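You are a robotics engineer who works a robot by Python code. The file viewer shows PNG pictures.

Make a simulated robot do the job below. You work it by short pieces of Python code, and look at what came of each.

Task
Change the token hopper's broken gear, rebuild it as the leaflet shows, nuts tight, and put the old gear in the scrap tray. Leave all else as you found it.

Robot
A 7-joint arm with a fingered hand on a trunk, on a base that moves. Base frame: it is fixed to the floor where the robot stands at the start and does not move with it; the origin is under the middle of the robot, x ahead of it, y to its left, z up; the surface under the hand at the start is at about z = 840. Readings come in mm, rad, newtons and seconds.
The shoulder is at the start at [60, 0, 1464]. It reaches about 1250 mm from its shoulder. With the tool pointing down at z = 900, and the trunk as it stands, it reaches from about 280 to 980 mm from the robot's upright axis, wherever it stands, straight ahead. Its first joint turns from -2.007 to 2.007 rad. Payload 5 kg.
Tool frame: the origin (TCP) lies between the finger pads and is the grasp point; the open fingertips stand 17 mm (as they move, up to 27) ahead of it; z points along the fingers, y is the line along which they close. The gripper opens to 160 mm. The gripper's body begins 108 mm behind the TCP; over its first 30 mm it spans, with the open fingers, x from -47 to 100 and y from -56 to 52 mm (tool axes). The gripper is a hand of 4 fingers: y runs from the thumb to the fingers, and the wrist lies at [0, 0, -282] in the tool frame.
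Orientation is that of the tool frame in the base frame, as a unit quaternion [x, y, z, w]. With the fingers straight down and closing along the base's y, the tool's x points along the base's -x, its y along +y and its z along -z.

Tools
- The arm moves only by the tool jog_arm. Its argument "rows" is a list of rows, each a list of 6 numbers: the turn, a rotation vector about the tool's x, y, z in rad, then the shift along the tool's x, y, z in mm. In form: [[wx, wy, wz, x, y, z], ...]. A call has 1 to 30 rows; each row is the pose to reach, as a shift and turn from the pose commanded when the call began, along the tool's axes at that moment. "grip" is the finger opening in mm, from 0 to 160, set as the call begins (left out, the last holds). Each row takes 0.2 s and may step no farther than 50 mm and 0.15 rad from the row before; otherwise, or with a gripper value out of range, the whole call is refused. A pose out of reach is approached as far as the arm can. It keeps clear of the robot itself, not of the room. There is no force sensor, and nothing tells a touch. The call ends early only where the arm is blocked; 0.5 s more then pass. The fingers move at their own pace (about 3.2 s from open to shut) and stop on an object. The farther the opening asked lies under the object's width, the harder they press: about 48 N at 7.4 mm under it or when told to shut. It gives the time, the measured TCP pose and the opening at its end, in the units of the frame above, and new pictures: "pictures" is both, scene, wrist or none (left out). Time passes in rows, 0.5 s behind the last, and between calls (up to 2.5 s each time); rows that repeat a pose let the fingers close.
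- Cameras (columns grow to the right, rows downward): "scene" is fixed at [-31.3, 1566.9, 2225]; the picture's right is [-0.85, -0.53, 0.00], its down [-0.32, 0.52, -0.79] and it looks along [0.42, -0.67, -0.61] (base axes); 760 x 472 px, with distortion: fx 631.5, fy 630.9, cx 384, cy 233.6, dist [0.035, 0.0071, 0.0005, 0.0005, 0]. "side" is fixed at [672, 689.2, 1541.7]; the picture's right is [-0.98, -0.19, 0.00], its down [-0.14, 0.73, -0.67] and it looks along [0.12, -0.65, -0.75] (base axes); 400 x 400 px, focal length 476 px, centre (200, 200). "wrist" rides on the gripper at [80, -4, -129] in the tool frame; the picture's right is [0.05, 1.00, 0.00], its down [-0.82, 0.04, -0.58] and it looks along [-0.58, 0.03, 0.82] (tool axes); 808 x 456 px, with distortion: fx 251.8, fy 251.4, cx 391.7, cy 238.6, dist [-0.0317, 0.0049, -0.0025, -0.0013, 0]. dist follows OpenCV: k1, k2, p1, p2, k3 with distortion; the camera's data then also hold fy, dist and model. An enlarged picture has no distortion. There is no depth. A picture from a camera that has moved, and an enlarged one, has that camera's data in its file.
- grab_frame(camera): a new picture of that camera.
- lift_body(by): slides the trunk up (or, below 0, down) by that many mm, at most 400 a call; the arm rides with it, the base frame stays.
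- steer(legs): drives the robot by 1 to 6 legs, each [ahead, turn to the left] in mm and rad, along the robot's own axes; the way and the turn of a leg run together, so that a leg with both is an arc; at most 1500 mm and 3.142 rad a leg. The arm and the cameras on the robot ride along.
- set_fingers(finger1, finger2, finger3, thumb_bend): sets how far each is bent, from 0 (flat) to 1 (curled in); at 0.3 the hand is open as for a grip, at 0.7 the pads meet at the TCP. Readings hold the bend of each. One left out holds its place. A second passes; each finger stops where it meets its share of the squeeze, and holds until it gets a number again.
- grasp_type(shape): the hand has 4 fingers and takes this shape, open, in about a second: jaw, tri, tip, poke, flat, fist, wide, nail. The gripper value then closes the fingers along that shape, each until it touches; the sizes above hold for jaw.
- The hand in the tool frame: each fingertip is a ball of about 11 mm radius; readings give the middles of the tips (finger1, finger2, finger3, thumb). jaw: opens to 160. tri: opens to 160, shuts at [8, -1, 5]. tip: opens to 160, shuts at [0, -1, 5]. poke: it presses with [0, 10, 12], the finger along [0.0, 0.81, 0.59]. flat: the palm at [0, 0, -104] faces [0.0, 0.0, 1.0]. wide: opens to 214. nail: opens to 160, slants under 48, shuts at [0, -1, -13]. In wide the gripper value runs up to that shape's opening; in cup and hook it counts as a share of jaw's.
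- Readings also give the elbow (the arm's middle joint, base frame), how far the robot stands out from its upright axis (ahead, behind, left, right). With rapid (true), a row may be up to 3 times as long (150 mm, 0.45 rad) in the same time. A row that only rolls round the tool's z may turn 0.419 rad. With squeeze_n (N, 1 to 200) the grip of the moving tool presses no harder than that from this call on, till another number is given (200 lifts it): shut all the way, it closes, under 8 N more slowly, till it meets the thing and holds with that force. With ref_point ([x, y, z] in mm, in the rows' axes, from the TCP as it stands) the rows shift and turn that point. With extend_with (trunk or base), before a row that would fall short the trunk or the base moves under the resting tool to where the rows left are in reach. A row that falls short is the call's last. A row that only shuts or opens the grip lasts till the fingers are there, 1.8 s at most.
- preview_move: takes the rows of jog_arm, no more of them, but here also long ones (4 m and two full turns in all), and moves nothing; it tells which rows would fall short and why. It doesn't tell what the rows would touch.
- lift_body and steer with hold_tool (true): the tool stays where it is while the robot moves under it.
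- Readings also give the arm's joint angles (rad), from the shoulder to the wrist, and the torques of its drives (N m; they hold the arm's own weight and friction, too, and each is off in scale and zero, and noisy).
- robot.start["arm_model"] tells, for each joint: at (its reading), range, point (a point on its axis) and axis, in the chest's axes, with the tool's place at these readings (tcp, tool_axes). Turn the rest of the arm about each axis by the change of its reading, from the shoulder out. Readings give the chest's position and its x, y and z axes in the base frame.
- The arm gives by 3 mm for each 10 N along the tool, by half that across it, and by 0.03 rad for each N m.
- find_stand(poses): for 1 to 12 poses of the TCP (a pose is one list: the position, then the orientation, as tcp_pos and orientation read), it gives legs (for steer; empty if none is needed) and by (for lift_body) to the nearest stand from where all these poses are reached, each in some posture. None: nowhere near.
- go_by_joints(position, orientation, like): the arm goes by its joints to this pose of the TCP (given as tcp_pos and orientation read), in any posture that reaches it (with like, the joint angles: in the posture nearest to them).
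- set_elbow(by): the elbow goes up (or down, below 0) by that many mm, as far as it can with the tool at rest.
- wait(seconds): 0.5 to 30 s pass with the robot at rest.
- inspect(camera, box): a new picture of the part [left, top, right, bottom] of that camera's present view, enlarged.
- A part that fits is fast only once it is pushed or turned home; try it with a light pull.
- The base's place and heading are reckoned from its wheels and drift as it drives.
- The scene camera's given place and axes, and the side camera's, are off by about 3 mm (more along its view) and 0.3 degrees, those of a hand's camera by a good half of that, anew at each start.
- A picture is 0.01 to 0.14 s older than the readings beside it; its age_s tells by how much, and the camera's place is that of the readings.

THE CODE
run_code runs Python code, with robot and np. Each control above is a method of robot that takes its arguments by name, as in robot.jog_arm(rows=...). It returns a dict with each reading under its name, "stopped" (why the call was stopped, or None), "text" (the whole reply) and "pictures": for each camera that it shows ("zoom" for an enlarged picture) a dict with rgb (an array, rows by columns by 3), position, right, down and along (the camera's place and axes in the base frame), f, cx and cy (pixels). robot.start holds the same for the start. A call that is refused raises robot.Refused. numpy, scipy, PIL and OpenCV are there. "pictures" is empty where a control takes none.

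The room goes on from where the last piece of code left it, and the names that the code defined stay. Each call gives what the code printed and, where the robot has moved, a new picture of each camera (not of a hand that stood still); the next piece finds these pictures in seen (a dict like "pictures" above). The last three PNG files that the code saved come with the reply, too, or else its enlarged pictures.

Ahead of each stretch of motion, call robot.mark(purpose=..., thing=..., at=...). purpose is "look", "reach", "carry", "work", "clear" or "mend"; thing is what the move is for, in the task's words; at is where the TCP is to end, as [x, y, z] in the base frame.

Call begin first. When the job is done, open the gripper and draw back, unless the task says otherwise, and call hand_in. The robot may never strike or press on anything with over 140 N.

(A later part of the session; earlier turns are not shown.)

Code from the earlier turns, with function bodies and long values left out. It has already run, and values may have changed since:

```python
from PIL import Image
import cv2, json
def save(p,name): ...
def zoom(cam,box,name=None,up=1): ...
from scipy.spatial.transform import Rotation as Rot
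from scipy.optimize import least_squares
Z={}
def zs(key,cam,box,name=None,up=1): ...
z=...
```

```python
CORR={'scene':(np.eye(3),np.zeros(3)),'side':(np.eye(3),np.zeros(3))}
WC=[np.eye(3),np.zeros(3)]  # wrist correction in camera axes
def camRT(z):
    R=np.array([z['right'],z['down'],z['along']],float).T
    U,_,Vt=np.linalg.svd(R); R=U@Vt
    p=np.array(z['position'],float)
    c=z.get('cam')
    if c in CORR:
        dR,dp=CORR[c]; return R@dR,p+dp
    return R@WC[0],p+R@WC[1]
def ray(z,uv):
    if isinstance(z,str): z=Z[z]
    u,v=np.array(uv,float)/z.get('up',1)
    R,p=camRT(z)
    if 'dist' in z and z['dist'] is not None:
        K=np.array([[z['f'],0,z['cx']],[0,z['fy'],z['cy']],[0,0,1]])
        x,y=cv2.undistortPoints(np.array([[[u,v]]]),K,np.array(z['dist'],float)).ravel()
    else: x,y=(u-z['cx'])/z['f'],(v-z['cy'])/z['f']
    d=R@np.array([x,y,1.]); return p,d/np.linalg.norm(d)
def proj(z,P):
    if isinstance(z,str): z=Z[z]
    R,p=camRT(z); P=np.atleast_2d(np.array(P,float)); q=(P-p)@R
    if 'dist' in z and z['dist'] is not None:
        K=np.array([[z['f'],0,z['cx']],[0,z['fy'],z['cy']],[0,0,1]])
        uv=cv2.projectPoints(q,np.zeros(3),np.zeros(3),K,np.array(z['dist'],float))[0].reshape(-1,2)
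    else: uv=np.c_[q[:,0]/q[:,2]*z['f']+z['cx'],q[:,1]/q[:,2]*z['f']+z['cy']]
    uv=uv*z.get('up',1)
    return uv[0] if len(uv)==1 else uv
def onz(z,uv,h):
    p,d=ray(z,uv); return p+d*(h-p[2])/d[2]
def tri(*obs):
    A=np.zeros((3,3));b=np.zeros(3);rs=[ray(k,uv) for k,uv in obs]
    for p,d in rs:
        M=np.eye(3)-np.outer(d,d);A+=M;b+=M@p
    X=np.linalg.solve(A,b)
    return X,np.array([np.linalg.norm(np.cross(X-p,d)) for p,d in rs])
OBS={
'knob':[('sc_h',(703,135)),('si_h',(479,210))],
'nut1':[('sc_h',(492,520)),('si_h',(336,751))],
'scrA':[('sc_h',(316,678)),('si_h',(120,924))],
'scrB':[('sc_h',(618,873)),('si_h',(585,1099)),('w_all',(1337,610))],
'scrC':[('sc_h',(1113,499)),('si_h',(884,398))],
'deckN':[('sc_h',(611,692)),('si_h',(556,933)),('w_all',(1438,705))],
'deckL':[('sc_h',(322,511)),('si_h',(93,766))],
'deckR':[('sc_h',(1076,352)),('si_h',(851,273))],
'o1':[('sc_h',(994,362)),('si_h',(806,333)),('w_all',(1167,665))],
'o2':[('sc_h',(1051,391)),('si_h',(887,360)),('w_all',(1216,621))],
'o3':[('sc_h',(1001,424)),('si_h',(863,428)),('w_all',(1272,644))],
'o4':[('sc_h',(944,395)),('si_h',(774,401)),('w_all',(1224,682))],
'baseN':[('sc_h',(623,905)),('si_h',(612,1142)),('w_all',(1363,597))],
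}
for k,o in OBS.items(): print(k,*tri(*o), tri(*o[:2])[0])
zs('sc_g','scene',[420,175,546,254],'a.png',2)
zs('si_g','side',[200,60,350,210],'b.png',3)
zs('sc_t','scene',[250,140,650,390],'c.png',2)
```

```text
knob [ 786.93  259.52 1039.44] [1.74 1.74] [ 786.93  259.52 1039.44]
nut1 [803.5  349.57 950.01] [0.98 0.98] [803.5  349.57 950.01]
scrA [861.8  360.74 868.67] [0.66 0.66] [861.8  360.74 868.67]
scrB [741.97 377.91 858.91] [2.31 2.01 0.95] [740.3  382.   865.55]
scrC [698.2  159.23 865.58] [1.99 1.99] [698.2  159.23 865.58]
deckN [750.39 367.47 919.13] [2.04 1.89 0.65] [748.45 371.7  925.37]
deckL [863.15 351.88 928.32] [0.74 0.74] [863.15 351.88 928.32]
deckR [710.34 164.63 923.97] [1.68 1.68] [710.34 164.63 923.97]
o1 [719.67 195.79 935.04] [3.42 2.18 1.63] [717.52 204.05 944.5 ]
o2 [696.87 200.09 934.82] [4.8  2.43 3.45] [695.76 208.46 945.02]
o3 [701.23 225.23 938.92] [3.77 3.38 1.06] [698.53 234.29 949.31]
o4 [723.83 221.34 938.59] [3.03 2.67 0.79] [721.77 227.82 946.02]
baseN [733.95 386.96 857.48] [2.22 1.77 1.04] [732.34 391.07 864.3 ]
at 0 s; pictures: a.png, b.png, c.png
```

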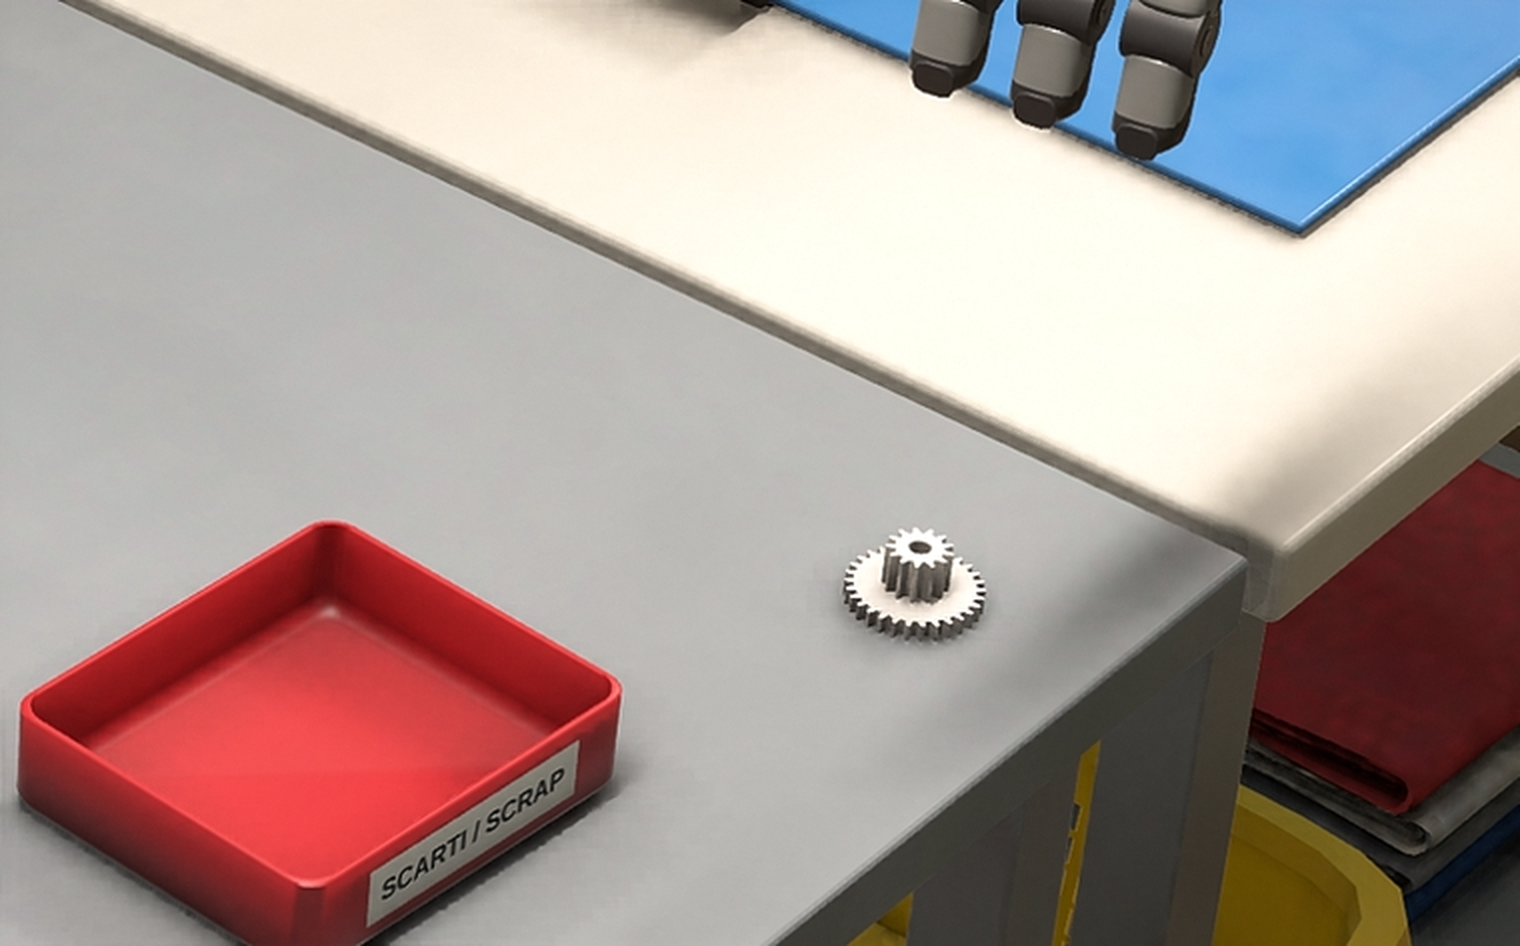

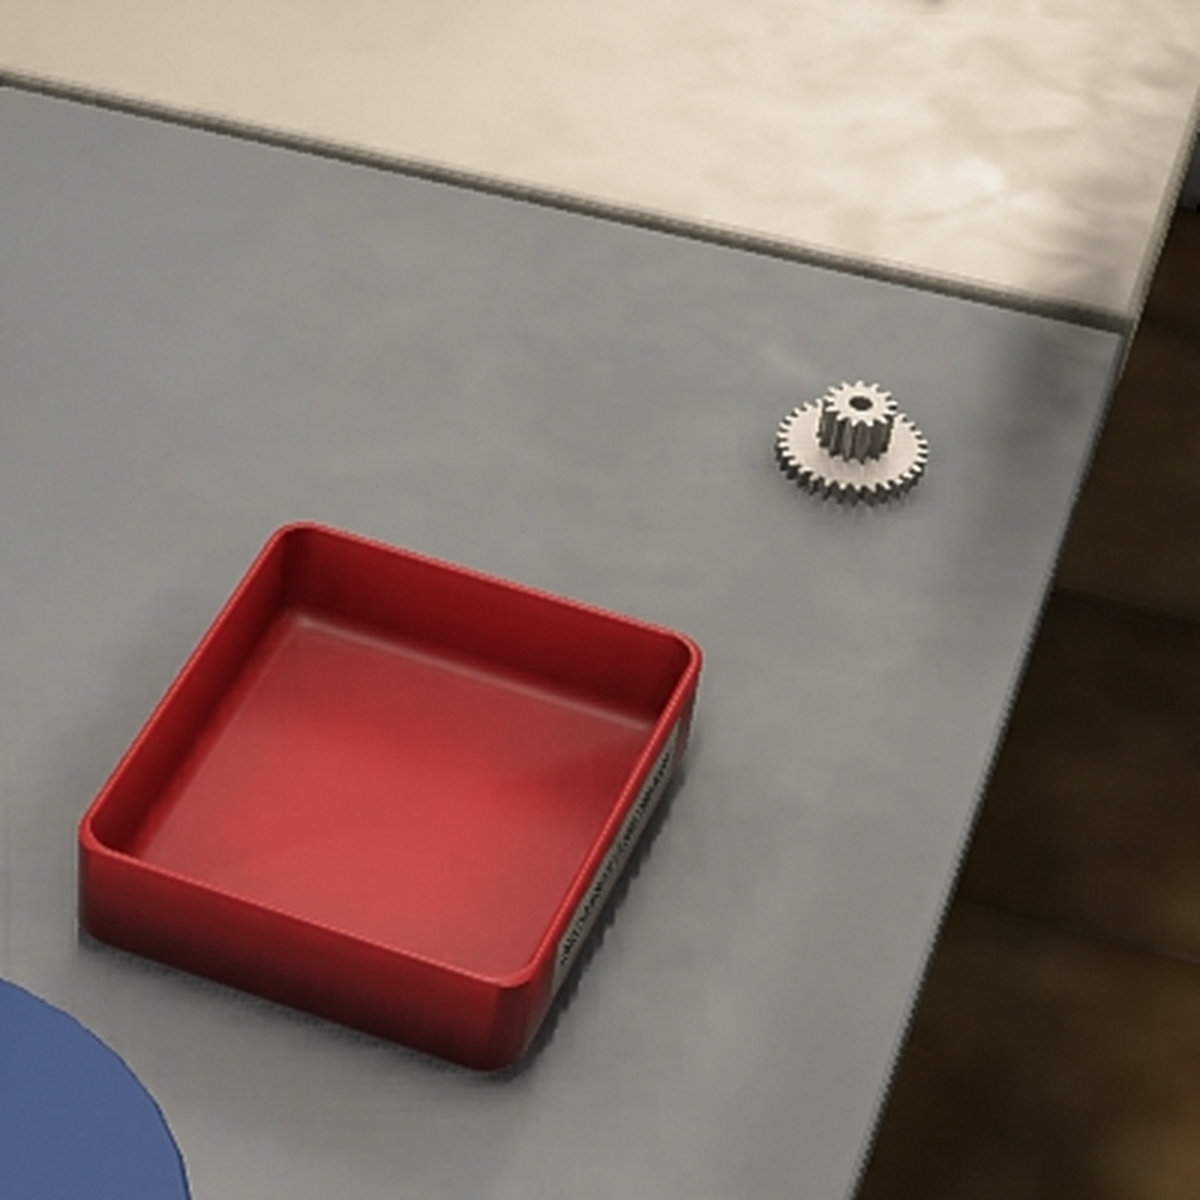

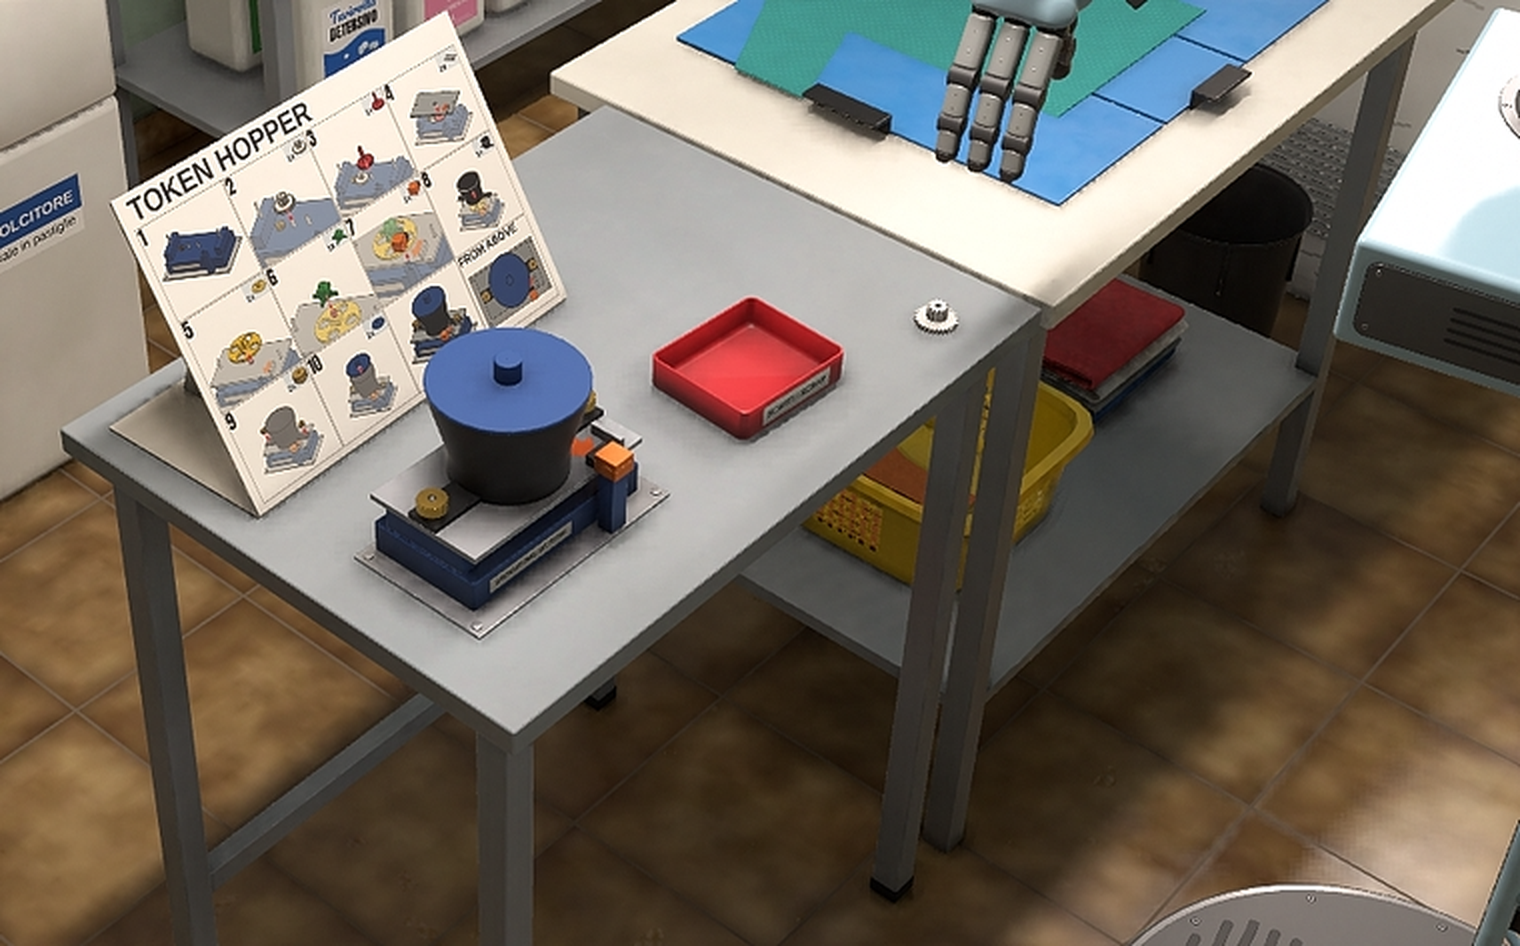

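```python
zs('sc_hand','scene',[455,110,581,189],'a.png',2)
zs('si_hand','side',[310,0,400,90],'b.png',2)
zs('w_full','wrist',[0,0,808,456],'c.png',2)
np.set_printoptions(precision=4,suppress=True,linewidth=160)
r=robot.grab_frame(camera='wrist'); print(r['text'])
p=r['pictures']['wrist']; print({k:v for k,v in p.items() if k!='rgb'})
print({k:v for k,v in Z['w_full'].items() if k!='rgb'})
print(robot.start['tcp_pos'],robot.start['orientation'])
print({k:v for k,v in r.items() if k not in('pictures','text')})
```

```text
taken
{'position': array([ 476.5, -246.6, 1212.6]), 'right': array([-0.0516,  0.9987,  0.0003]), 'down': array([0.8162, 0.0419, 0.5763]), 'along': array([ 0.5755,  0.03  , -0.8173]), 'f': 251.8, 'cx': 391.7, 'cy': 238.6, 'fy': 251.4, 'dist': array([-0.0317,  0.0049, -0.0025, -0.0013,  0.    ]), 'model': 'radial', 'age_s': 0.037}
{'position': array([ 476.5, -246.6, 1212.6]), 'right': array([-0.0516,  0.9987,  0.0003]), 'down': array([0.8162, 0.0419, 0.5763]), 'along': array([ 0.5755,  0.03  , -0.8173]), 'f': 237.8, 'cx': 388.9, 'cy': 234.4, 'age_s': 0.037, 'up': 2, 'cam': 'wrist'}
[557.7, -240.6, 1086.1] [-0.001, 1.0, 0.001, 0.0]
{'stopped': None, 'taken': ''}
at 0 s; pictures: a.png, b.png, c.png
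```

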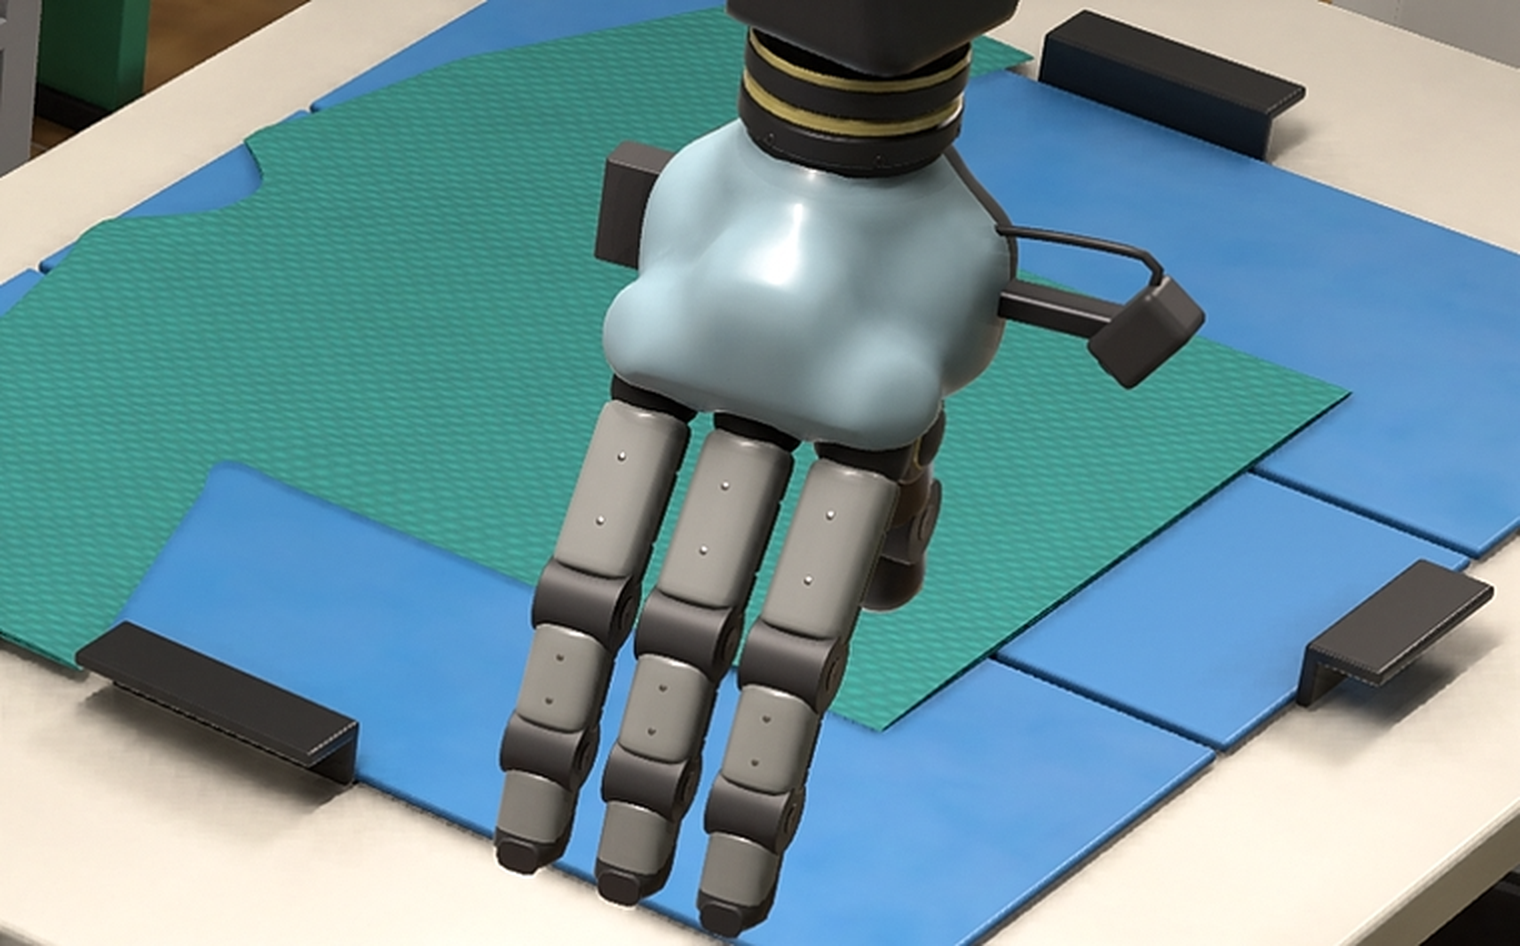

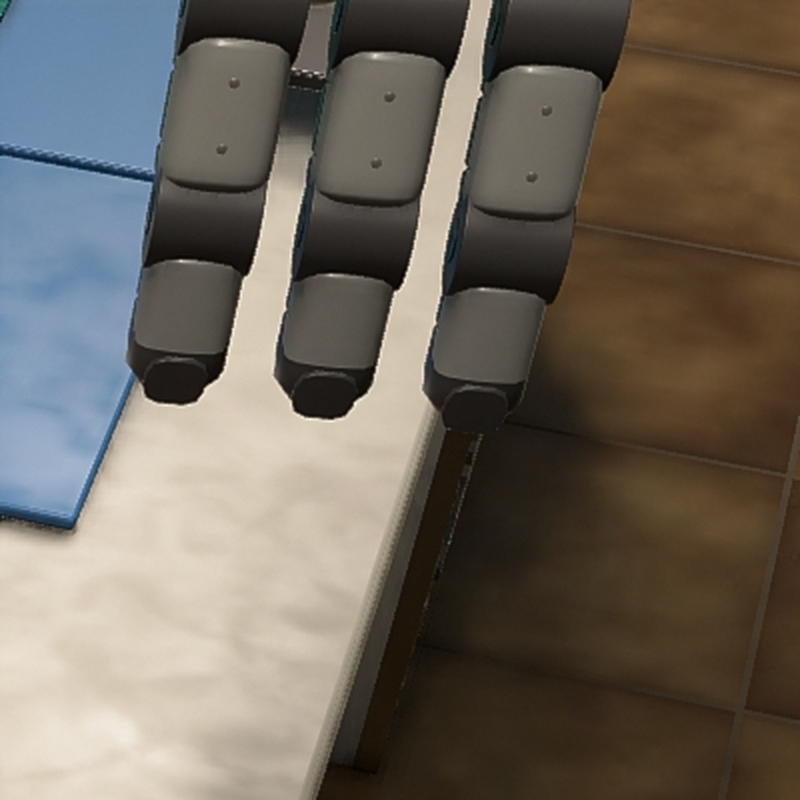

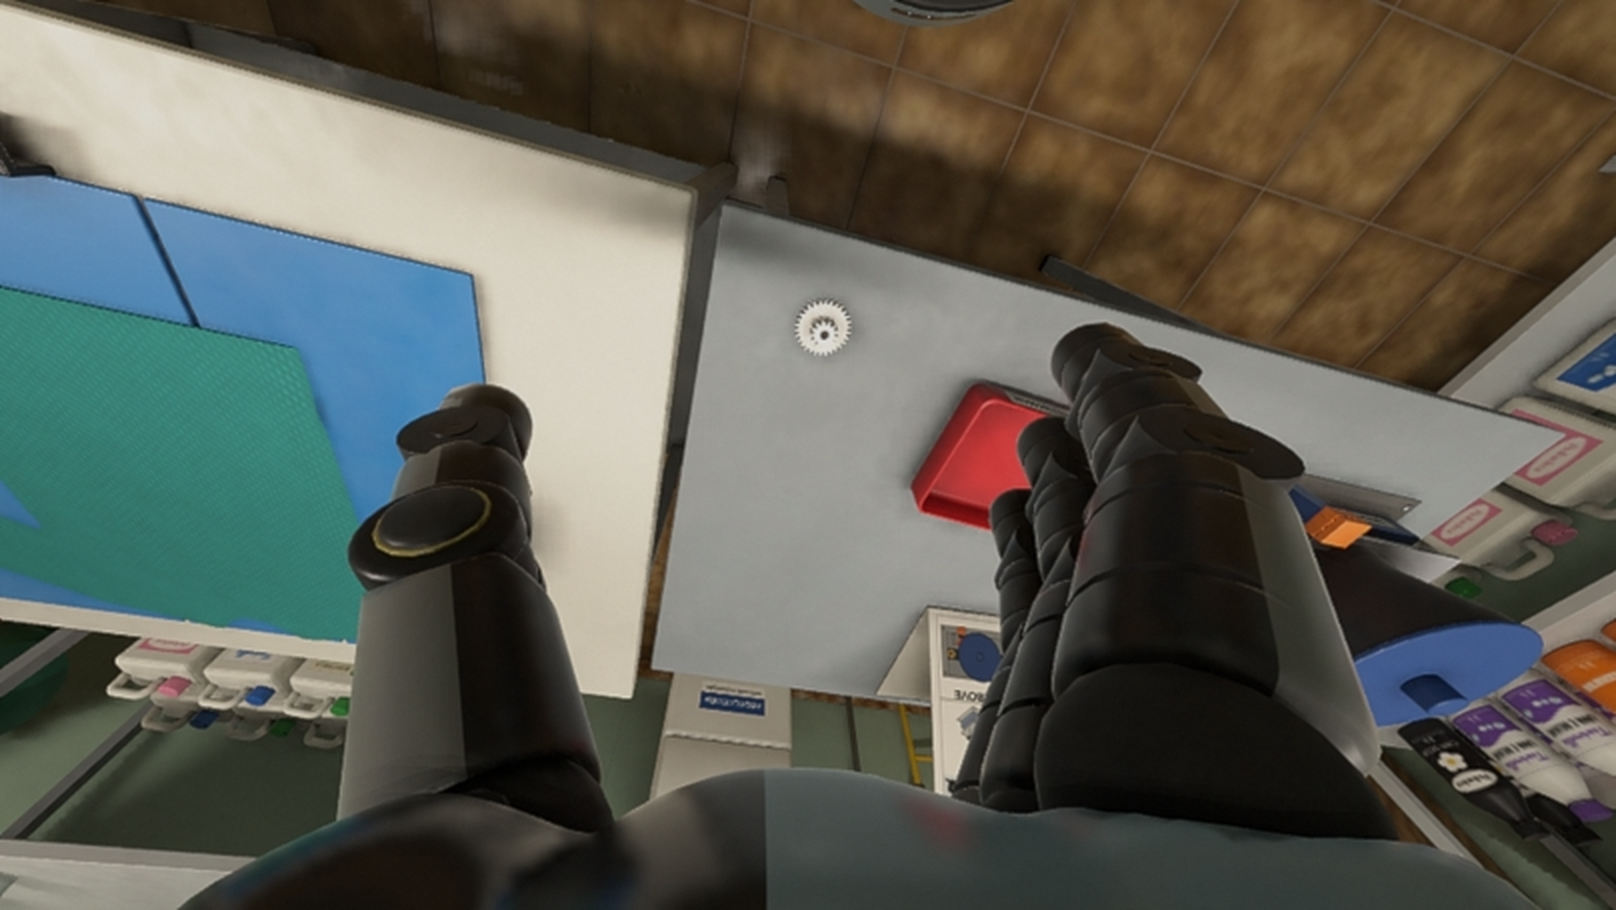

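```python
np.set_printoptions(precision=2,suppress=True,linewidth=160)
Z['si_full']=dict(robot.start['pictures']['side'],cam='side',up=1)
OBS.update({
'gear':[('sc_g',(919,547)),('si_g',(860,403)),('w_all',(267,291))],
'tFR':[('sc_g',(1244,562)),('si_g',(1121,335)),('w_full',(723,204))],
'tFL':[('sc_t',(510,735)),('w_full',(1560,432))],
'tBR':[('sc_t',(604,105)),('w_full',(652,668)),('si_full',(131,55.5))],
'mat':[('sc_g',(1302,231)),('w_full',(474,275)),('si_hand',(73,522))],
'f2a':[('sc_hand',(663,688)),('si_hand',(389,97))],'f2b':[('sc_hand',(651,731)),('si_hand',(376,163))],
'f3a':[('sc_hand',(560,658)),('si_hand',(234,83))],'f3b':[('sc_hand',(549,701)),('si_hand',(221,149))],
'f1a':[('sc_hand',(767,719)),('si_hand',(546,111))],'f1b':[('sc_hand',(755,762)),('si_hand',(531,177))],
})
def BA(OBS,extra,sig=None):
    keys=list(OBS); 
    X0=np.array([tri(*OBS[k])[0] for k in keys])
    def setc(x):
        CORR['scene']=(Rot.from_rotvec(x[0:3]*1e-3).as_matrix(),x[3:6].copy())
        CORR['side']=(Rot.from_rotvec(x[6:9]*1e-3).as_matrix(),x[9:12].copy())
        WC[0]=Rot.from_rotvec(x[12:15]*1e-3).as_matrix(); WC[1]=x[15:18].copy()
    def res(x):
        setc(x); X=dict(zip(keys,x[18:].reshape(-1,3))); r=[]
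        r+=list(x[0:3]/4)+list(x[3:6]/3.5)+list(x[6:9]/4)+list(x[9:12]/3.5)+list(x[12:15]/2.5)+list(x[15:18]/1.8)
        for k in keys:
            for zk,uv in OBS[k]:
                s=2.0 if zk!='si_full' else 0.6
                r+=list((proj(zk,X[k])-np.array(uv))/s)
        r+=list(extra(X))
        return np.array(r)
    s=least_squares(res,np.r_[np.zeros(18),X0.ravel()],loss='soft_l1'); setc(s.x)
    return dict(zip(keys,s.x[18:].reshape(-1,3))),s
def extra(X):
    r=[]
    for grp in (['scrA','scrB','scrC'],['deckN','deckL','deckR'],['o1','o2','o3','o4'],['tFR','tFL','tBR']):
        m=np.mean([X[k][2] for k in grp]); r+=[(X[k][2]-m)/(0.3 if grp[0]!='tFR' else 1) for k in grp]
    r.append((X['tFR'][2]-840)/4)
    r.append((X['baseN'][2]-X['tFR'][2]-3)/1.5)
    for f,x in (('f1',527.5),('f2',557.5),('f3',587.5)):
        r+=[(X[f+'a'][0]-x)/1,(X[f+'b'][0]-x)/1]
    return r
X,s=BA(OBS,extra)
print(s.x[:18],s.cost)
for k in X: print(k,X[k],[np.round(proj(zk,X[k])-np.array(uv),1).tolist() for zk,uv in OBS[k]])
```

```text
[-2.75 -1.28  0.27 -0.52  1.41 -1.29 -5.87 -0.82 -0.36  1.91 -1.48  0.21  0.93 -2.1  -1.33 -0.01  0.19  0.65] 30.11074472346451
knob [ 791.73  254.51 1026.66] [[0.4, -0.4], [-0.2, 0.4]]
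nut1 [808.68 345.51 935.57] [[0.6, -0.2], [-0.4, 0.3]]
scrA [867.66 357.44 853.46] [[-0.1, -0.2], [0.1, 0.1]]
scrB [743.62 380.87 853.46] [[-1.5, -0.1], [1.1, -0.3], [-0.1, -0.1]]
scrC [701.12 156.58 853.48] [[-0.5, 1.2], [0.2, -1.0]]
deckN [751.92 370.15 913.88] [[-0.9, -1.3], [0.6, 0.8], [-0.8, -1.7]]
deckL [869.18 348.04 913.79] [[-0.1, -1.4], [0.3, 0.7]]
deckR [713.06 162.93 913.79] [[-0.2, -1.0], [0.4, 0.5]]
o1 [720.95 199.96 932.03] [[1.5, -0.1], [-0.8, -1.0], [7.9, 3.7]]
o2 [699.18 203.63 932.07] [[0.6, 1.4], [-0.4, -4.9], [3.7, 10.5]]
o3 [702.46 228.32 932.58] [[0.7, 8.2], [-2.0, -0.5], [-0.8, -3.6]]
o4 [725.36 224.03 932.63] [[-0.8, 3.5], [0.0, -0.4], [-2.0, -2.9]]
baseN [735.55 389.79 851.85] [[0.3, 0.0], [-0.1, 0.5], [-0.8, -0.1]]
gear [ 596.41 -207.04  867.4 ] [[-0.3, 0.5], [0.3, -0.4], [-0.1, 0.2]]
tFR [ 518.85 -282.34  845.42] [[0.9, -1.6], [0.2, 1.7], [0.2, 2.0]]
tFL [659.66 463.01 844.62] [[0.6, -0.3], [0.6, 1.4]]
tBR [1066.16 -384.88  845.26] [[1.2, 0.4], [0.2, -1.5], [-0.4, -0.1]]
mat [ 574.04 -469.33  840.43] [[-1.0, -0.4], [-1.1, -0.4], [0.5, 0.5]]
f2a [ 557.45 -157.63 1130.46] [[-0.0, 0.0], [-0.0, -0.0]]
f2b [ 557.45 -152.67 1119.16] [[-0.0, 0.2], [-0.1, -0.2]]
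f3a [ 587.8  -157.18 1130.67] [[0.1, -0.4], [0.2, 0.3]]
f3b [ 587.88 -153.09 1118.86] [[0.1, -0.3], [0.2, 0.2]]
f1a [ 527.02 -157.6  1130.46] [[-0.2, -0.0], [-0.2, -0.1]]
f1b [ 527.11 -153.15 1118.94] [[-0.1, 0.2], [-0.2, -0.2]]
at 0 s; pictures: none, as the robot has not moved
```

```python
HO=(X['deckL']+X['deckR'])/2; HO[2]=0
d=X['scrB']-X['scrC']; PSI=np.arctan2(-d[0],d[1]); print(HO,np.degrees(PSI))
def Rz(a): return Rot.from_rotvec([0,0,a]).as_matrix()
def toH(P): return (np.array(P,float)-HO)@Rz(PSI)
def fromH(a,b,z): return HO+Rz(PSI)@np.array([a,b,z],float)
for k in X: print(k,toH(X[k]))
ZT=848
print('leaflet',toH(onz('sc_t',(259,513),ZT)),toH(onz('sc_t',(566,298),ZT)))
# leaflet top corners: share b with bottom corners
for uv,b in (((111,200),toH(onz('sc_t',(259,513),ZT))[1]),((447,12),toH(onz('sc_t',(566,298),ZT))[1])):
    for h in range(1000,1200,2):
        q=toH(onz('sc_t',uv,h))
        if q[1]>b: print('top',q); break
for a,b in (((330,520),(296,523)),((620,688),(700,648)),((20,706),(80,838)),((310,886),(520,982))): print('tray',toH(tri(('sc_g',a),('si_g',b))[0]))
def circ(zk,pts,h):
    P=np.array([toH(onz(zk,p,h))[:2] for p in pts]); A=np.c_[2*P,np.ones(len(P))]; s=np.linalg.lstsq(A,(P**2).sum(1),rcond=None)[0]
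    return s[:2],np.sqrt(s[2]+s[0]**2+s[1]**2)
for h in (1000,1004,1008):
    print(h,'lid',circ('si_h',[(181,275),(490,51),(783,270),(480,511)],h),circ('sc_h',[(469,192),(705,46),(939,190),(705,333)],h))
print('knob',circ('si_h',[(426,212),(479,171),(532,210),(479,250)],1026))
print('nut',circ('si_h',[(279,752),(336,704),(392,752),(336,800)],935.6))
print('bowl base',circ('si_h',[(290,555),(350,635),(500,680),(600,655),(690,560)],913.8))
print('ear',[toH(onz('si_h',p,919)) for p in [(259,812),(380,852),(470,672),(352,634)]])
print('gear',circ('si_g',[(777,448),(929,448),(853,495),(800,405)],854),circ('si_g',[(824,403),(897,403),(860,381),(860,426)],867.4))
print('rib',[toH(onz('sc_h',p,923)) for p in [(935,313),(950,305),(1026,352),(1013,360)]])
print('tongue',[toH(onz('sc_h',p,928)) for p in [(919,402),(975,365)]])
```

```text
[791.12 255.49   0.  ] -10.730294979006581
knob [   0.78   -0.84 1026.66]
nut1 [  0.49  91.72 935.57]
scrA [ 56.22 114.42 853.46]
scrB [-70.01 114.35 853.46]
scrC [ -70.01 -113.93  853.48]
deckN [-59.86 105.36 913.88]
deckL [ 59.46 105.47 913.79]
deckR [ -59.46 -105.47  913.79]
o1 [-58.6  -67.62 932.03]
o2 [-80.67 -68.06 932.07]
o3 [-82.05 -43.2  932.58]
o4 [-58.75 -43.15 932.63]
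baseN [-79.6  121.61 851.85]
gear [-105.19 -490.69  867.4 ]
tFR [-167.37 -579.12  845.42]
tFL [-167.8   179.42  844.62]
tBR [ 389.46 -577.96  845.26]
mat [ -78.34 -752.56  840.43]
f2a [-152.66 -449.4  1130.46]
f2b [-153.59 -444.53 1119.16]
f3a [-122.93 -443.31 1130.67]
f3b [-123.62 -439.28 1118.86]
f1a [-182.57 -455.03 1130.46]
f1b [-183.3  -450.65 1118.94]
leaflet [168.54 137.1  848.  ] [ 181.89 -279.67  848.  ]
top [ 325.77  137.87 1104.  ]
top [ 335.81 -279.3  1106.  ]
tray [  20.91 -362.04  884.74]
tray [ -91.74 -355.06  883.17]
tray [  33.42 -232.32  881.26]
tray [ -82.13 -221.97  883.67]
1000 lid (array([ 3.27, -6.16]), np.float64(70.3779913499761)) (array([ 7.22, -7.97]), np.float64(69.87894633276271))
1004 lid (array([ 1.8 , -3.14]), np.float64(69.85850932413433)) (array([ 3.75, -4.23]), np.float64(69.6505296503983))
1008 lid (array([ 0.34, -0.12]), np.float64(69.33902729829269)) (array([ 0.29, -0.49]), np.float64(69.42211296803377))
knob (array([ 1.01, -1.47]), np.float64(11.971992297715003))
nut (array([ 0.49, 91.78]), np.float64(12.871224143792546))
bowl base (array([ 1.07, -0.31]), np.float64(53.10713035690555))
ear [array([ 15.59, 104.48, 919.  ]), array([-15.07, 103.62, 919.  ]), array([-15.02,  51.41, 919.  ]), array([ 16.13,  52.02, 919.  ])]
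gear (array([-105.67, -488.32]), np.float64(21.93527494570304)) (array([-105.35, -490.37]), np.float64(10.304746059213896))
rib [array([-22.33, -81.36, 923.  ]), array([-23.18, -87.47, 923.  ]), array([-55.48, -86.  , 923.  ]), array([-55.04, -80.36, 923.  ])]
tongue [array([-50.85, -41.16, 928.  ]), array([-51.87, -65.99, 928.  ])]
at 0 s; pictures: none, as the robot has not moved
```

```python
R0=np.diag([-1.,1.,-1.])
LOG=[]
def T_(p,R):
    T=np.eye(4);T[:3,:3]=R;T[:3,3]=p;return T
def Tmeas(r): return T_(np.array(r['tcp_pos'],float),Rot.from_quat(r['orientation']).as_matrix())
def Ry(a): return Rot.from_rotvec([0,a,0]).as_matrix()
def Rx(a): return Rot.from_rotvec([a,0,0]).as_matrix()
S={'Tc':Tmeas(robot.start),'r':robot.start}
def rep(r,tag=''):
    S['r']=r; Tm=Tmeas(r); Tc=S['Tc']
    dp=Tm[:3,3]-Tc[:3,3]; dr=Rot.from_matrix(Tm[:3,:3]@Tc[:3,:3].T).as_rotvec()
    LOG.append(dict(tag=tag,Tc=Tc.copy(),Tm=Tm,r={k:v for k,v in r.items() if k!='pictures'}))
    print(f"[{tag}] t={r['time_s']} H={toH(Tm[:3,3])} dpH={dp@Rz(PSI)} drH(mrad)={(dr@Rz(PSI))*1000} w={r['gripper_width']} stop={r['stopped']}")
    print('    tips',r['fingertips'],'\n    q',r['joint angles'],'tau',r['joint torques'],'chest z',r['chest position'][2])
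robot.mark(purpose='reach',thing='token hopper lid',at=[727,-241,1086])
r=robot.steer(legs=[[170,0]])
print(r['text'])
S['Tc']=Tmeas(r); rep(r,'steer')
```

```text
time_s: 2.0
tcp_pos: [728.9, -242.9, 1085.9]
orientation: [0.001, 1.0, 0.0, 0.0]
gripper_width: 160.0
shape: jaw
bend: [0.3, 0.3, 0.3, 0.3]
fingertips: [[29.7, 90.5, 6.7], [0.1, 90.2, 6.8], [-30.5, 90.6, 7.0], [-0.3, -92.1, 3.6]]
joint angles: [0.525, 0.768, 0.089, 2.08, -0.208, 0.302, -1.834]
joint torques: [1.78, -36.46, -1.42, -6.29, 0.48, -0.12, 0.73]
elbow: [560.3, -187.9, 1795.1]
trunk travel left (down, up): [-819.0, 171.0]
robot x, y, heading: [174.9, -0.5, -0.005]
stands out: [618.0, 310.0, 350.0, 350.0]
chest position: [170.1, -0.2, 1463.8]
chest axes: [[1.0, -0.0034, 0.0002], [0.0034, 1.0, 0.0], [-0.0002, 0.0, 1.0]]
[steer] t=2.0 H=[  31.66 -501.26 1085.9 ] dpH=[0. 0. 0.] drH(mrad)=[0. 0. 0.] w=160.0 stop=None
    tips [[29.7, 90.5, 6.7], [0.1, 90.2, 6.8], [-30.5, 90.6, 7.0], [-0.3, -92.1, 3.6]] 
    q [0.525, 0.768, 0.089, 2.08, -0.208, 0.302, -1.834] tau [1.78, -36.46, -1.42, -6.29, 0.48, -0.12, 0.73] chest z 1463.8
at 2 s; pictures: scene, wrist, side
```

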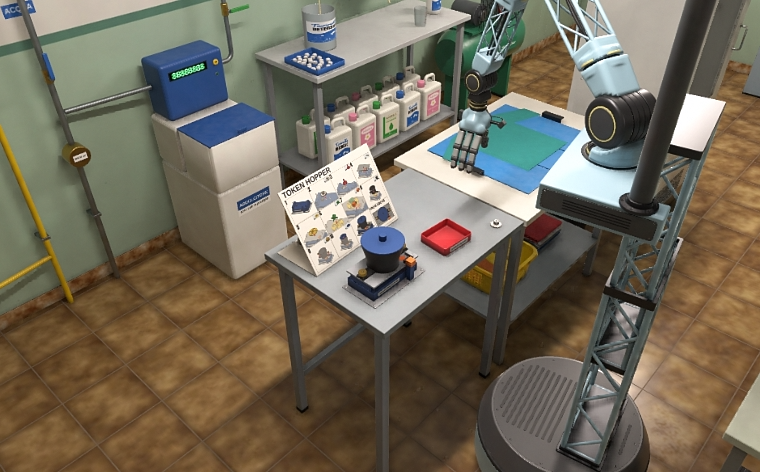

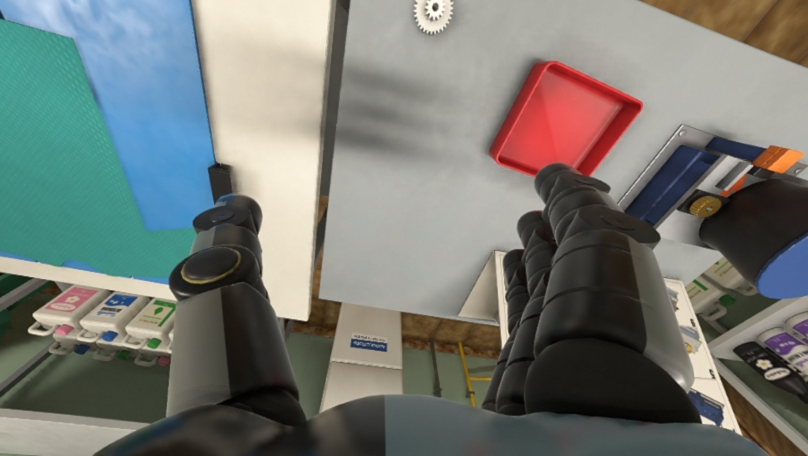

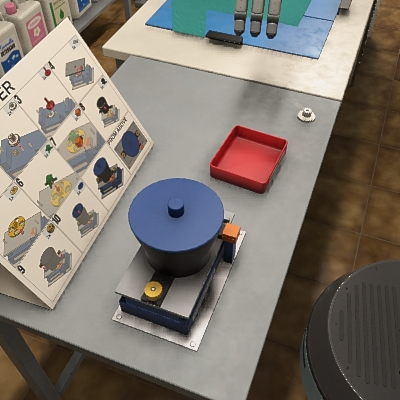

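```python
np.set_printoptions(precision=3,suppress=True,linewidth=160)
for c in seen: print(c,seen[c]['position'],seen[c]['right'],seen[c]['along'])
p=seen['wrist']; Tm=Tmeas(S['r']); print((p['position']-Tm[:3,3])@Tm[:3,:3], p['right']@Tm[:3,:3],p['along']@Tm[:3,:3])
p=robot.start['pictures']['wrist']; Tm=Tmeas(robot.start); print((p['position']-Tm[:3,3])@Tm[:3,:3], p['right']@Tm[:3,:3],p['along']@Tm[:3,:3])
np.set_printoptions(precision=2,suppress=True,linewidth=160)
from PIL import ImageDraw
def overlay(zk,pts,name,lines=(),col=(0,255,0)):
    z=Z[zk]; im=Image.fromarray(np.asarray(z['rgb']).astype(np.uint8)); up=z['up']
    im=im.resize((int(im.width*up),int(im.height*up)),Image.LANCZOS); d=ImageDraw.Draw(im)
    for P in pts:
        u,v=proj(z,P); d.line([u-6,v,u+6,v],fill=col); d.line([u,v-6,u,v+6],fill=col)
    for L in lines:
        uv=proj(z,np.array(L)); d.line([tuple(q) for q in uv],fill=col)
    im.save(name)
zs('w1a','wrist',[560,100,808,260],None,2); overlay('w1a',list(X.values()),'a.png')
zs('w1b','wrist',[360,0,500,76],None,2); overlay('w1b',list(X.values()),'b.png')
```

```text
scene [ -31.3 1566.9 2225. ] [-0.85  -0.527  0.   ] [ 0.419 -0.675 -0.607]
wrist [ 648.3 -248.3 1213.3] [-0.048  0.999 -0.002] [ 0.577  0.026 -0.816]
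side [ 672.   689.2 1541.7] [-0.983 -0.186  0.   ] [ 0.124 -0.654 -0.747]
[  80.589   -5.561 -127.4  ] [0.05  0.999 0.002] [-0.577  0.027  0.816]
[  81.212   -5.585 -126.512] [0.05  0.999 0.002] [-0.576  0.027  0.817]
at 2 s; pictures: a.png, b.png
```

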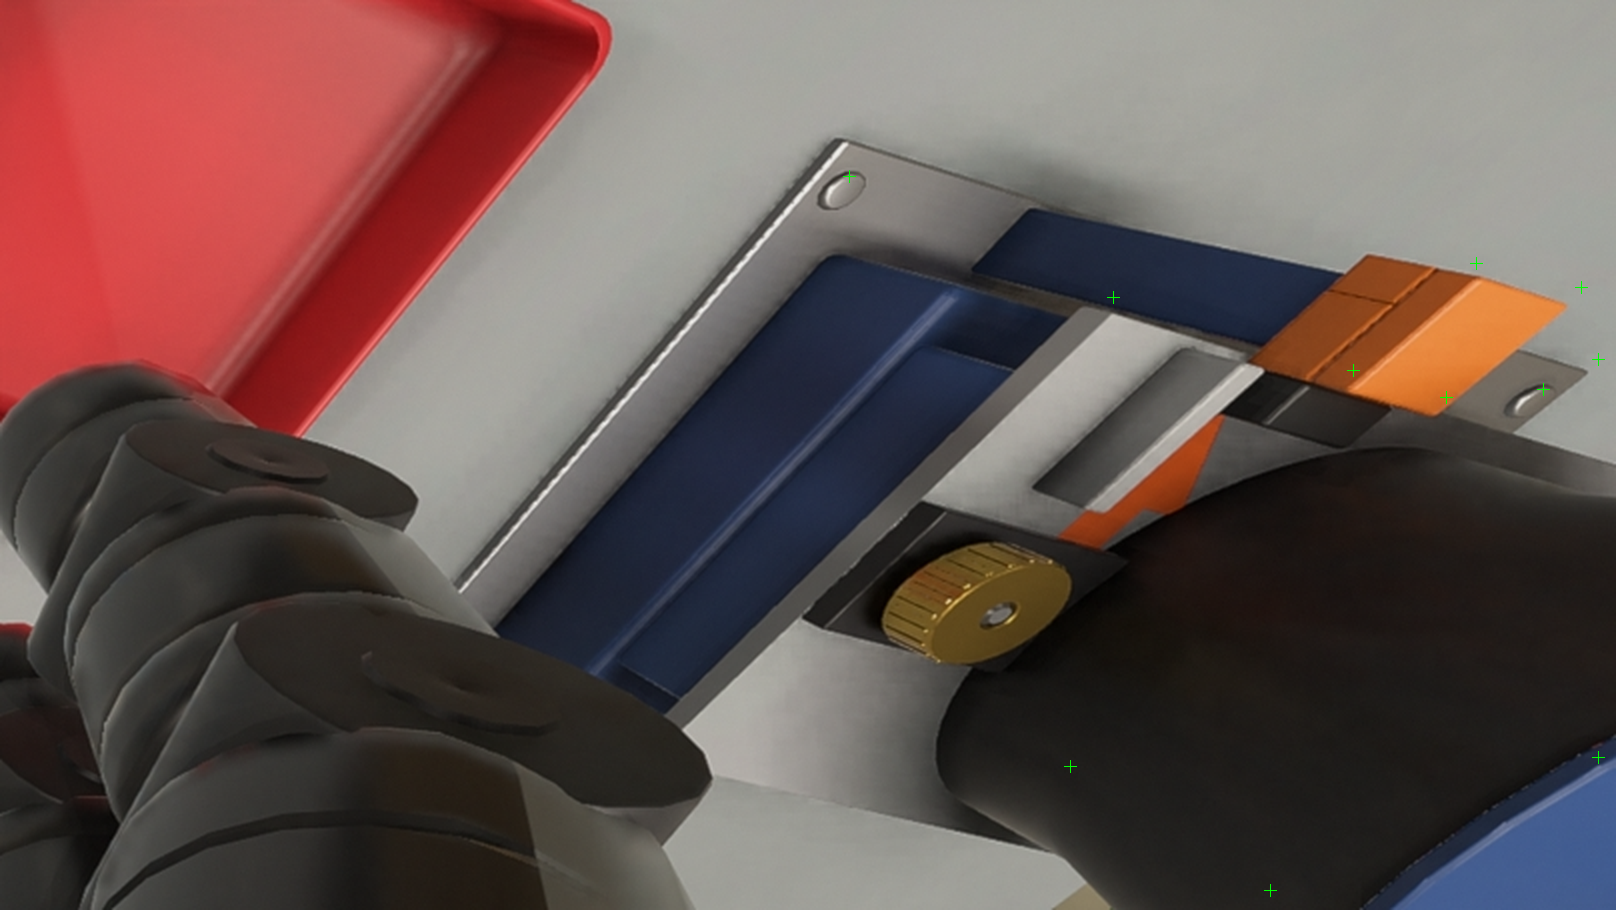

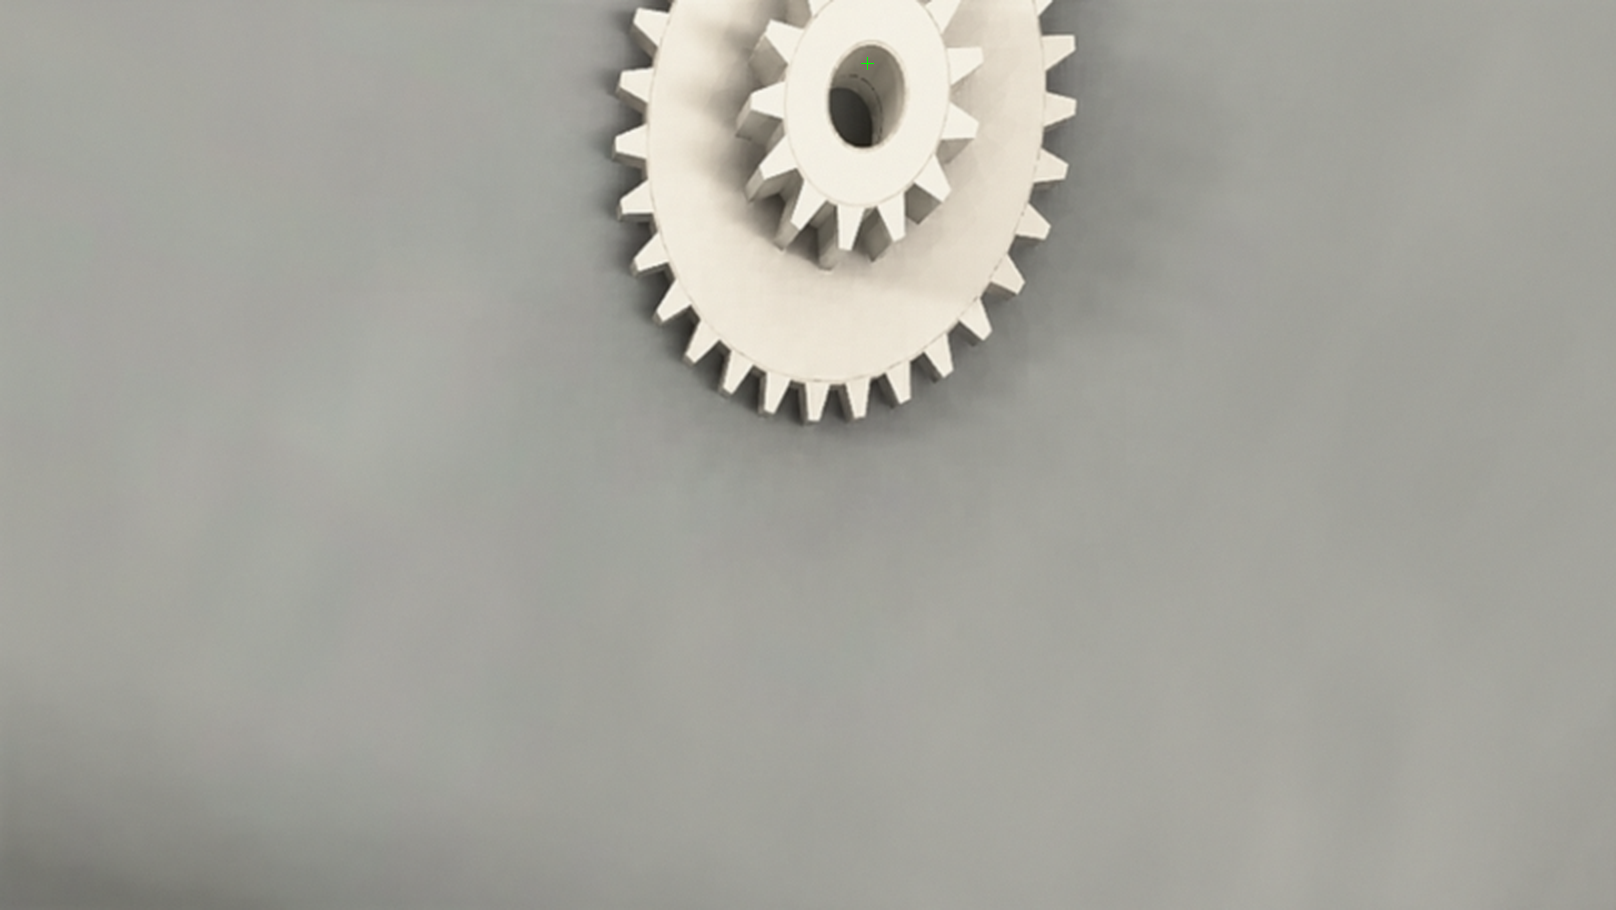

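```python
OBS['scrC'].append(('w1a',(843,191))); OBS['scrB'].append(('w1a',(1527,401))); OBS['baseN'].append(('w1a',(1587,371)))
OBS['deckR'].append(('w1a',(1111,311))); OBS['gear'].append(('w1b',(867,96)))
def pose(v):
    v=list(v)+[0]*(6-len(v)); a,b,z,yaw,tilt,roll=v
    return T_(fromH(a,b,z),Rz(PSI+np.radians(yaw))@R0@Ry(np.radians(tilt))@Rx(np.radians(roll)))
def vec(T,near=-90):
    M=R0.T@Rz(-PSI)@T[:3,:3]      # = Rz(-yaw) Ry Rx
    e=Rot.from_matrix(M).as_euler('ZYX',degrees=True); yaw=-e[0]
    yaw=(yaw-near+180)%360-180+near
    return np.r_[toH(T[:3,3]),yaw,e[1],e[2]]
S['yaw']=0
def cur(): return vec(S['Tc'],S['yaw'])
def plan(wps,speeds=None,blend=30,acc=14,start=None):
    # wps: pose vectors in the hopper frame; speeds: mm per row for each leg
    P=[cur() if start is None else np.array(start,float)]+[np.array(list(w)+[0]*(6-len(w)),float) for w in wps]
    if speeds is None: speeds=[45]*len(wps)
    if np.isscalar(speeds): speeds=[speeds]*len(wps)
    def L(p,q): return max(np.linalg.norm(q[:3]-p[:3]),np.radians(np.linalg.norm(q[3:]-p[3:]))*330,1e-6)
    pts=[P[0]];cap=[speeds[0]]
    def add(q,c):
        p=pts[-1];n=max(1,int(L(p,q)/0.25))
        for i in range(1,n+1): pts.append(p+(q-p)*i/n);cap.append(c)
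    for i in range(1,len(P)):
        if i<len(P)-1:
            bl=blend[i-1] if not np.isscalar(blend) else blend
            l0,l1=L(P[i-1],P[i]),L(P[i],P[i+1]); b0=min(bl,l0*0.5);b1=min(bl,l1*0.5)
            A=P[i]+(P[i-1]-P[i])*b0/l0;B=P[i]+(P[i+1]-P[i])*b1/l1
            add(A,speeds[i-1])
            for t in np.linspace(0,1,13)[1:]: add((1-t)**2*A+2*t*(1-t)*P[i]+t*t*B,speeds[i-1]*(1-t)+speeds[i]*t)
        else: add(P[i],speeds[i-1])
    pts=np.array(pts);ds=np.array([L(pts[i],pts[i+1]) for i in range(len(pts)-1)]);v=np.array(cap,float)
    v[0]=min(v[0],4);v[-1]=min(v[-1],2)
    for i in range(1,len(v)): v[i]=min(v[i],np.sqrt(v[i-1]**2+2*acc*ds[i-1]))
    for i in range(len(v)-2,-1,-1): v[i]=min(v[i],np.sqrt(v[i+1]**2+2*acc*ds[i]))
    t=np.r_[0,np.cumsum(ds/((v[1:]+v[:-1])/2))];n=max(1,int(np.ceil(t[-1])))
    ts=np.arange(1,n+1)*t[-1]/n
    return [np.array([np.interp(x,t,pts[:,j]) for j in range(6)]) for x in ts]
def torows(vs,Tc=None):
    Ti=np.linalg.inv(S['Tc'] if Tc is None else Tc);rows=[]
    for v in vs:
        D=Ti@pose(v);rows.append([float(x) for x in np.r_[Rot.from_matrix(D[:3,:3]).as_rotvec(),D[:3,3]]])
    return rows
def run(vs,tag='',**kw):
    while vs:
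        n=len(vs); k=n if n<=30 else int(np.ceil(n/np.ceil(n/30)))
        part,vs=vs[:k],vs[k:]
        r=robot.jog_arm(rows=torows(part),**kw)
        S['Tc']=pose(part[-1]);S['yaw']=part[-1][3]
        if r['stopped'] or not vs: rep(r,tag)
        if r['stopped']: print(r['text']); raise RuntimeError('stopped: '+str(r['stopped']))
    return r
def go(wps,speeds=None,blend=30,tag='',hold=0,**kw):
    vs=plan(wps,speeds,blend); return run(vs+[vs[-1]]*hold,tag,**kw)
def mark(p,thing,v): robot.mark(purpose=p,thing=thing,at=[float(round(x,1)) for x in fromH(*v[:3])])
def wbox(P,half,cam='wrist'):
    z=dict(robot.grab_frame(camera=cam)['pictures'][cam],cam=cam); u,v=proj(z,P); H,W=z['rgb'].shape[:2]
    hx=half*W/H; u=np.clip(u,hx,W-hx); v=np.clip(v,half,H-half)
    return [u-hx,v-half,u+hx,v+half]
def look(key,cam,PH,half,name=None,up=2):
    return zs(key,cam,wbox(fromH(*PH),half,cam),name,up)
vs=plan([(10,-250,1095,-50),(0.5,-0.8,1070,-90)],blend=150)
print(len(vs)); print(robot.preview_move(rows=torows(vs))['text'])
mark('reach','token hopper lid',(0.5,-0.8,1070))
r=robot.grasp_type(shape='tip'); rep(r,'tip')
run(vs,'above knob',grip=50)
zs('w2','wrist',[0,0,808,456],'a.png',2)
look('sc2','scene',(0,0,1100),50,'b.png')
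look('si2','side',(0,0,1080),80,'c.png',2.5)
```

```text
16
every row is in reach
fingertips at the last pose, as now bent (base frame): [[886.0, 266.0, 1062.0], [881.0, 237.0, 1062.0], [875.0, 207.0, 1062.0], [702.0, 271.0, 1065.0]]
[tip] t=2.9 H=[  31.86 -501.22 1085.7 ] dpH=[ 0.2   0.04 -0.2 ] drH(mrad)=[0. 0. 0.] w=160.0 stop=None
    tips [[28.9, 120.7, -12.2], [0.1, 90.2, 6.8], [-29.7, 120.7, -12.4], [-0.2, -93.2, 4.0]] 
    q [0.525, 0.768, 0.089, 2.08, -0.208, 0.302, -1.834] tau [1.32, -36.44, -1.76, -6.7, 0.46, -0.03, 0.74] chest z 1463.8
[above knob] t=6.6 H=[   0.02   -0.19 1067.2 ] dpH=[-0.48  0.61 -2.8 ] drH(mrad)=[ 1.54 -1.28  0.33] w=50.2 stop=None
    tips [[28.9, 120.7, -12.2], [0.1, 34.7, 6.2], [-29.8, 119.4, -9.9], [-0.1, -37.6, 3.4]] 
    q [-0.731, 0.895, -0.379, 1.913, 0.7, 0.464, 0.03] tau [1.53, -39.93, -8.38, -7.29, 0.51, -0.24, 0.7] chest z 1463.6
at 7 s; pictures: scene, wrist, side, a.png, b.png, c.png
```

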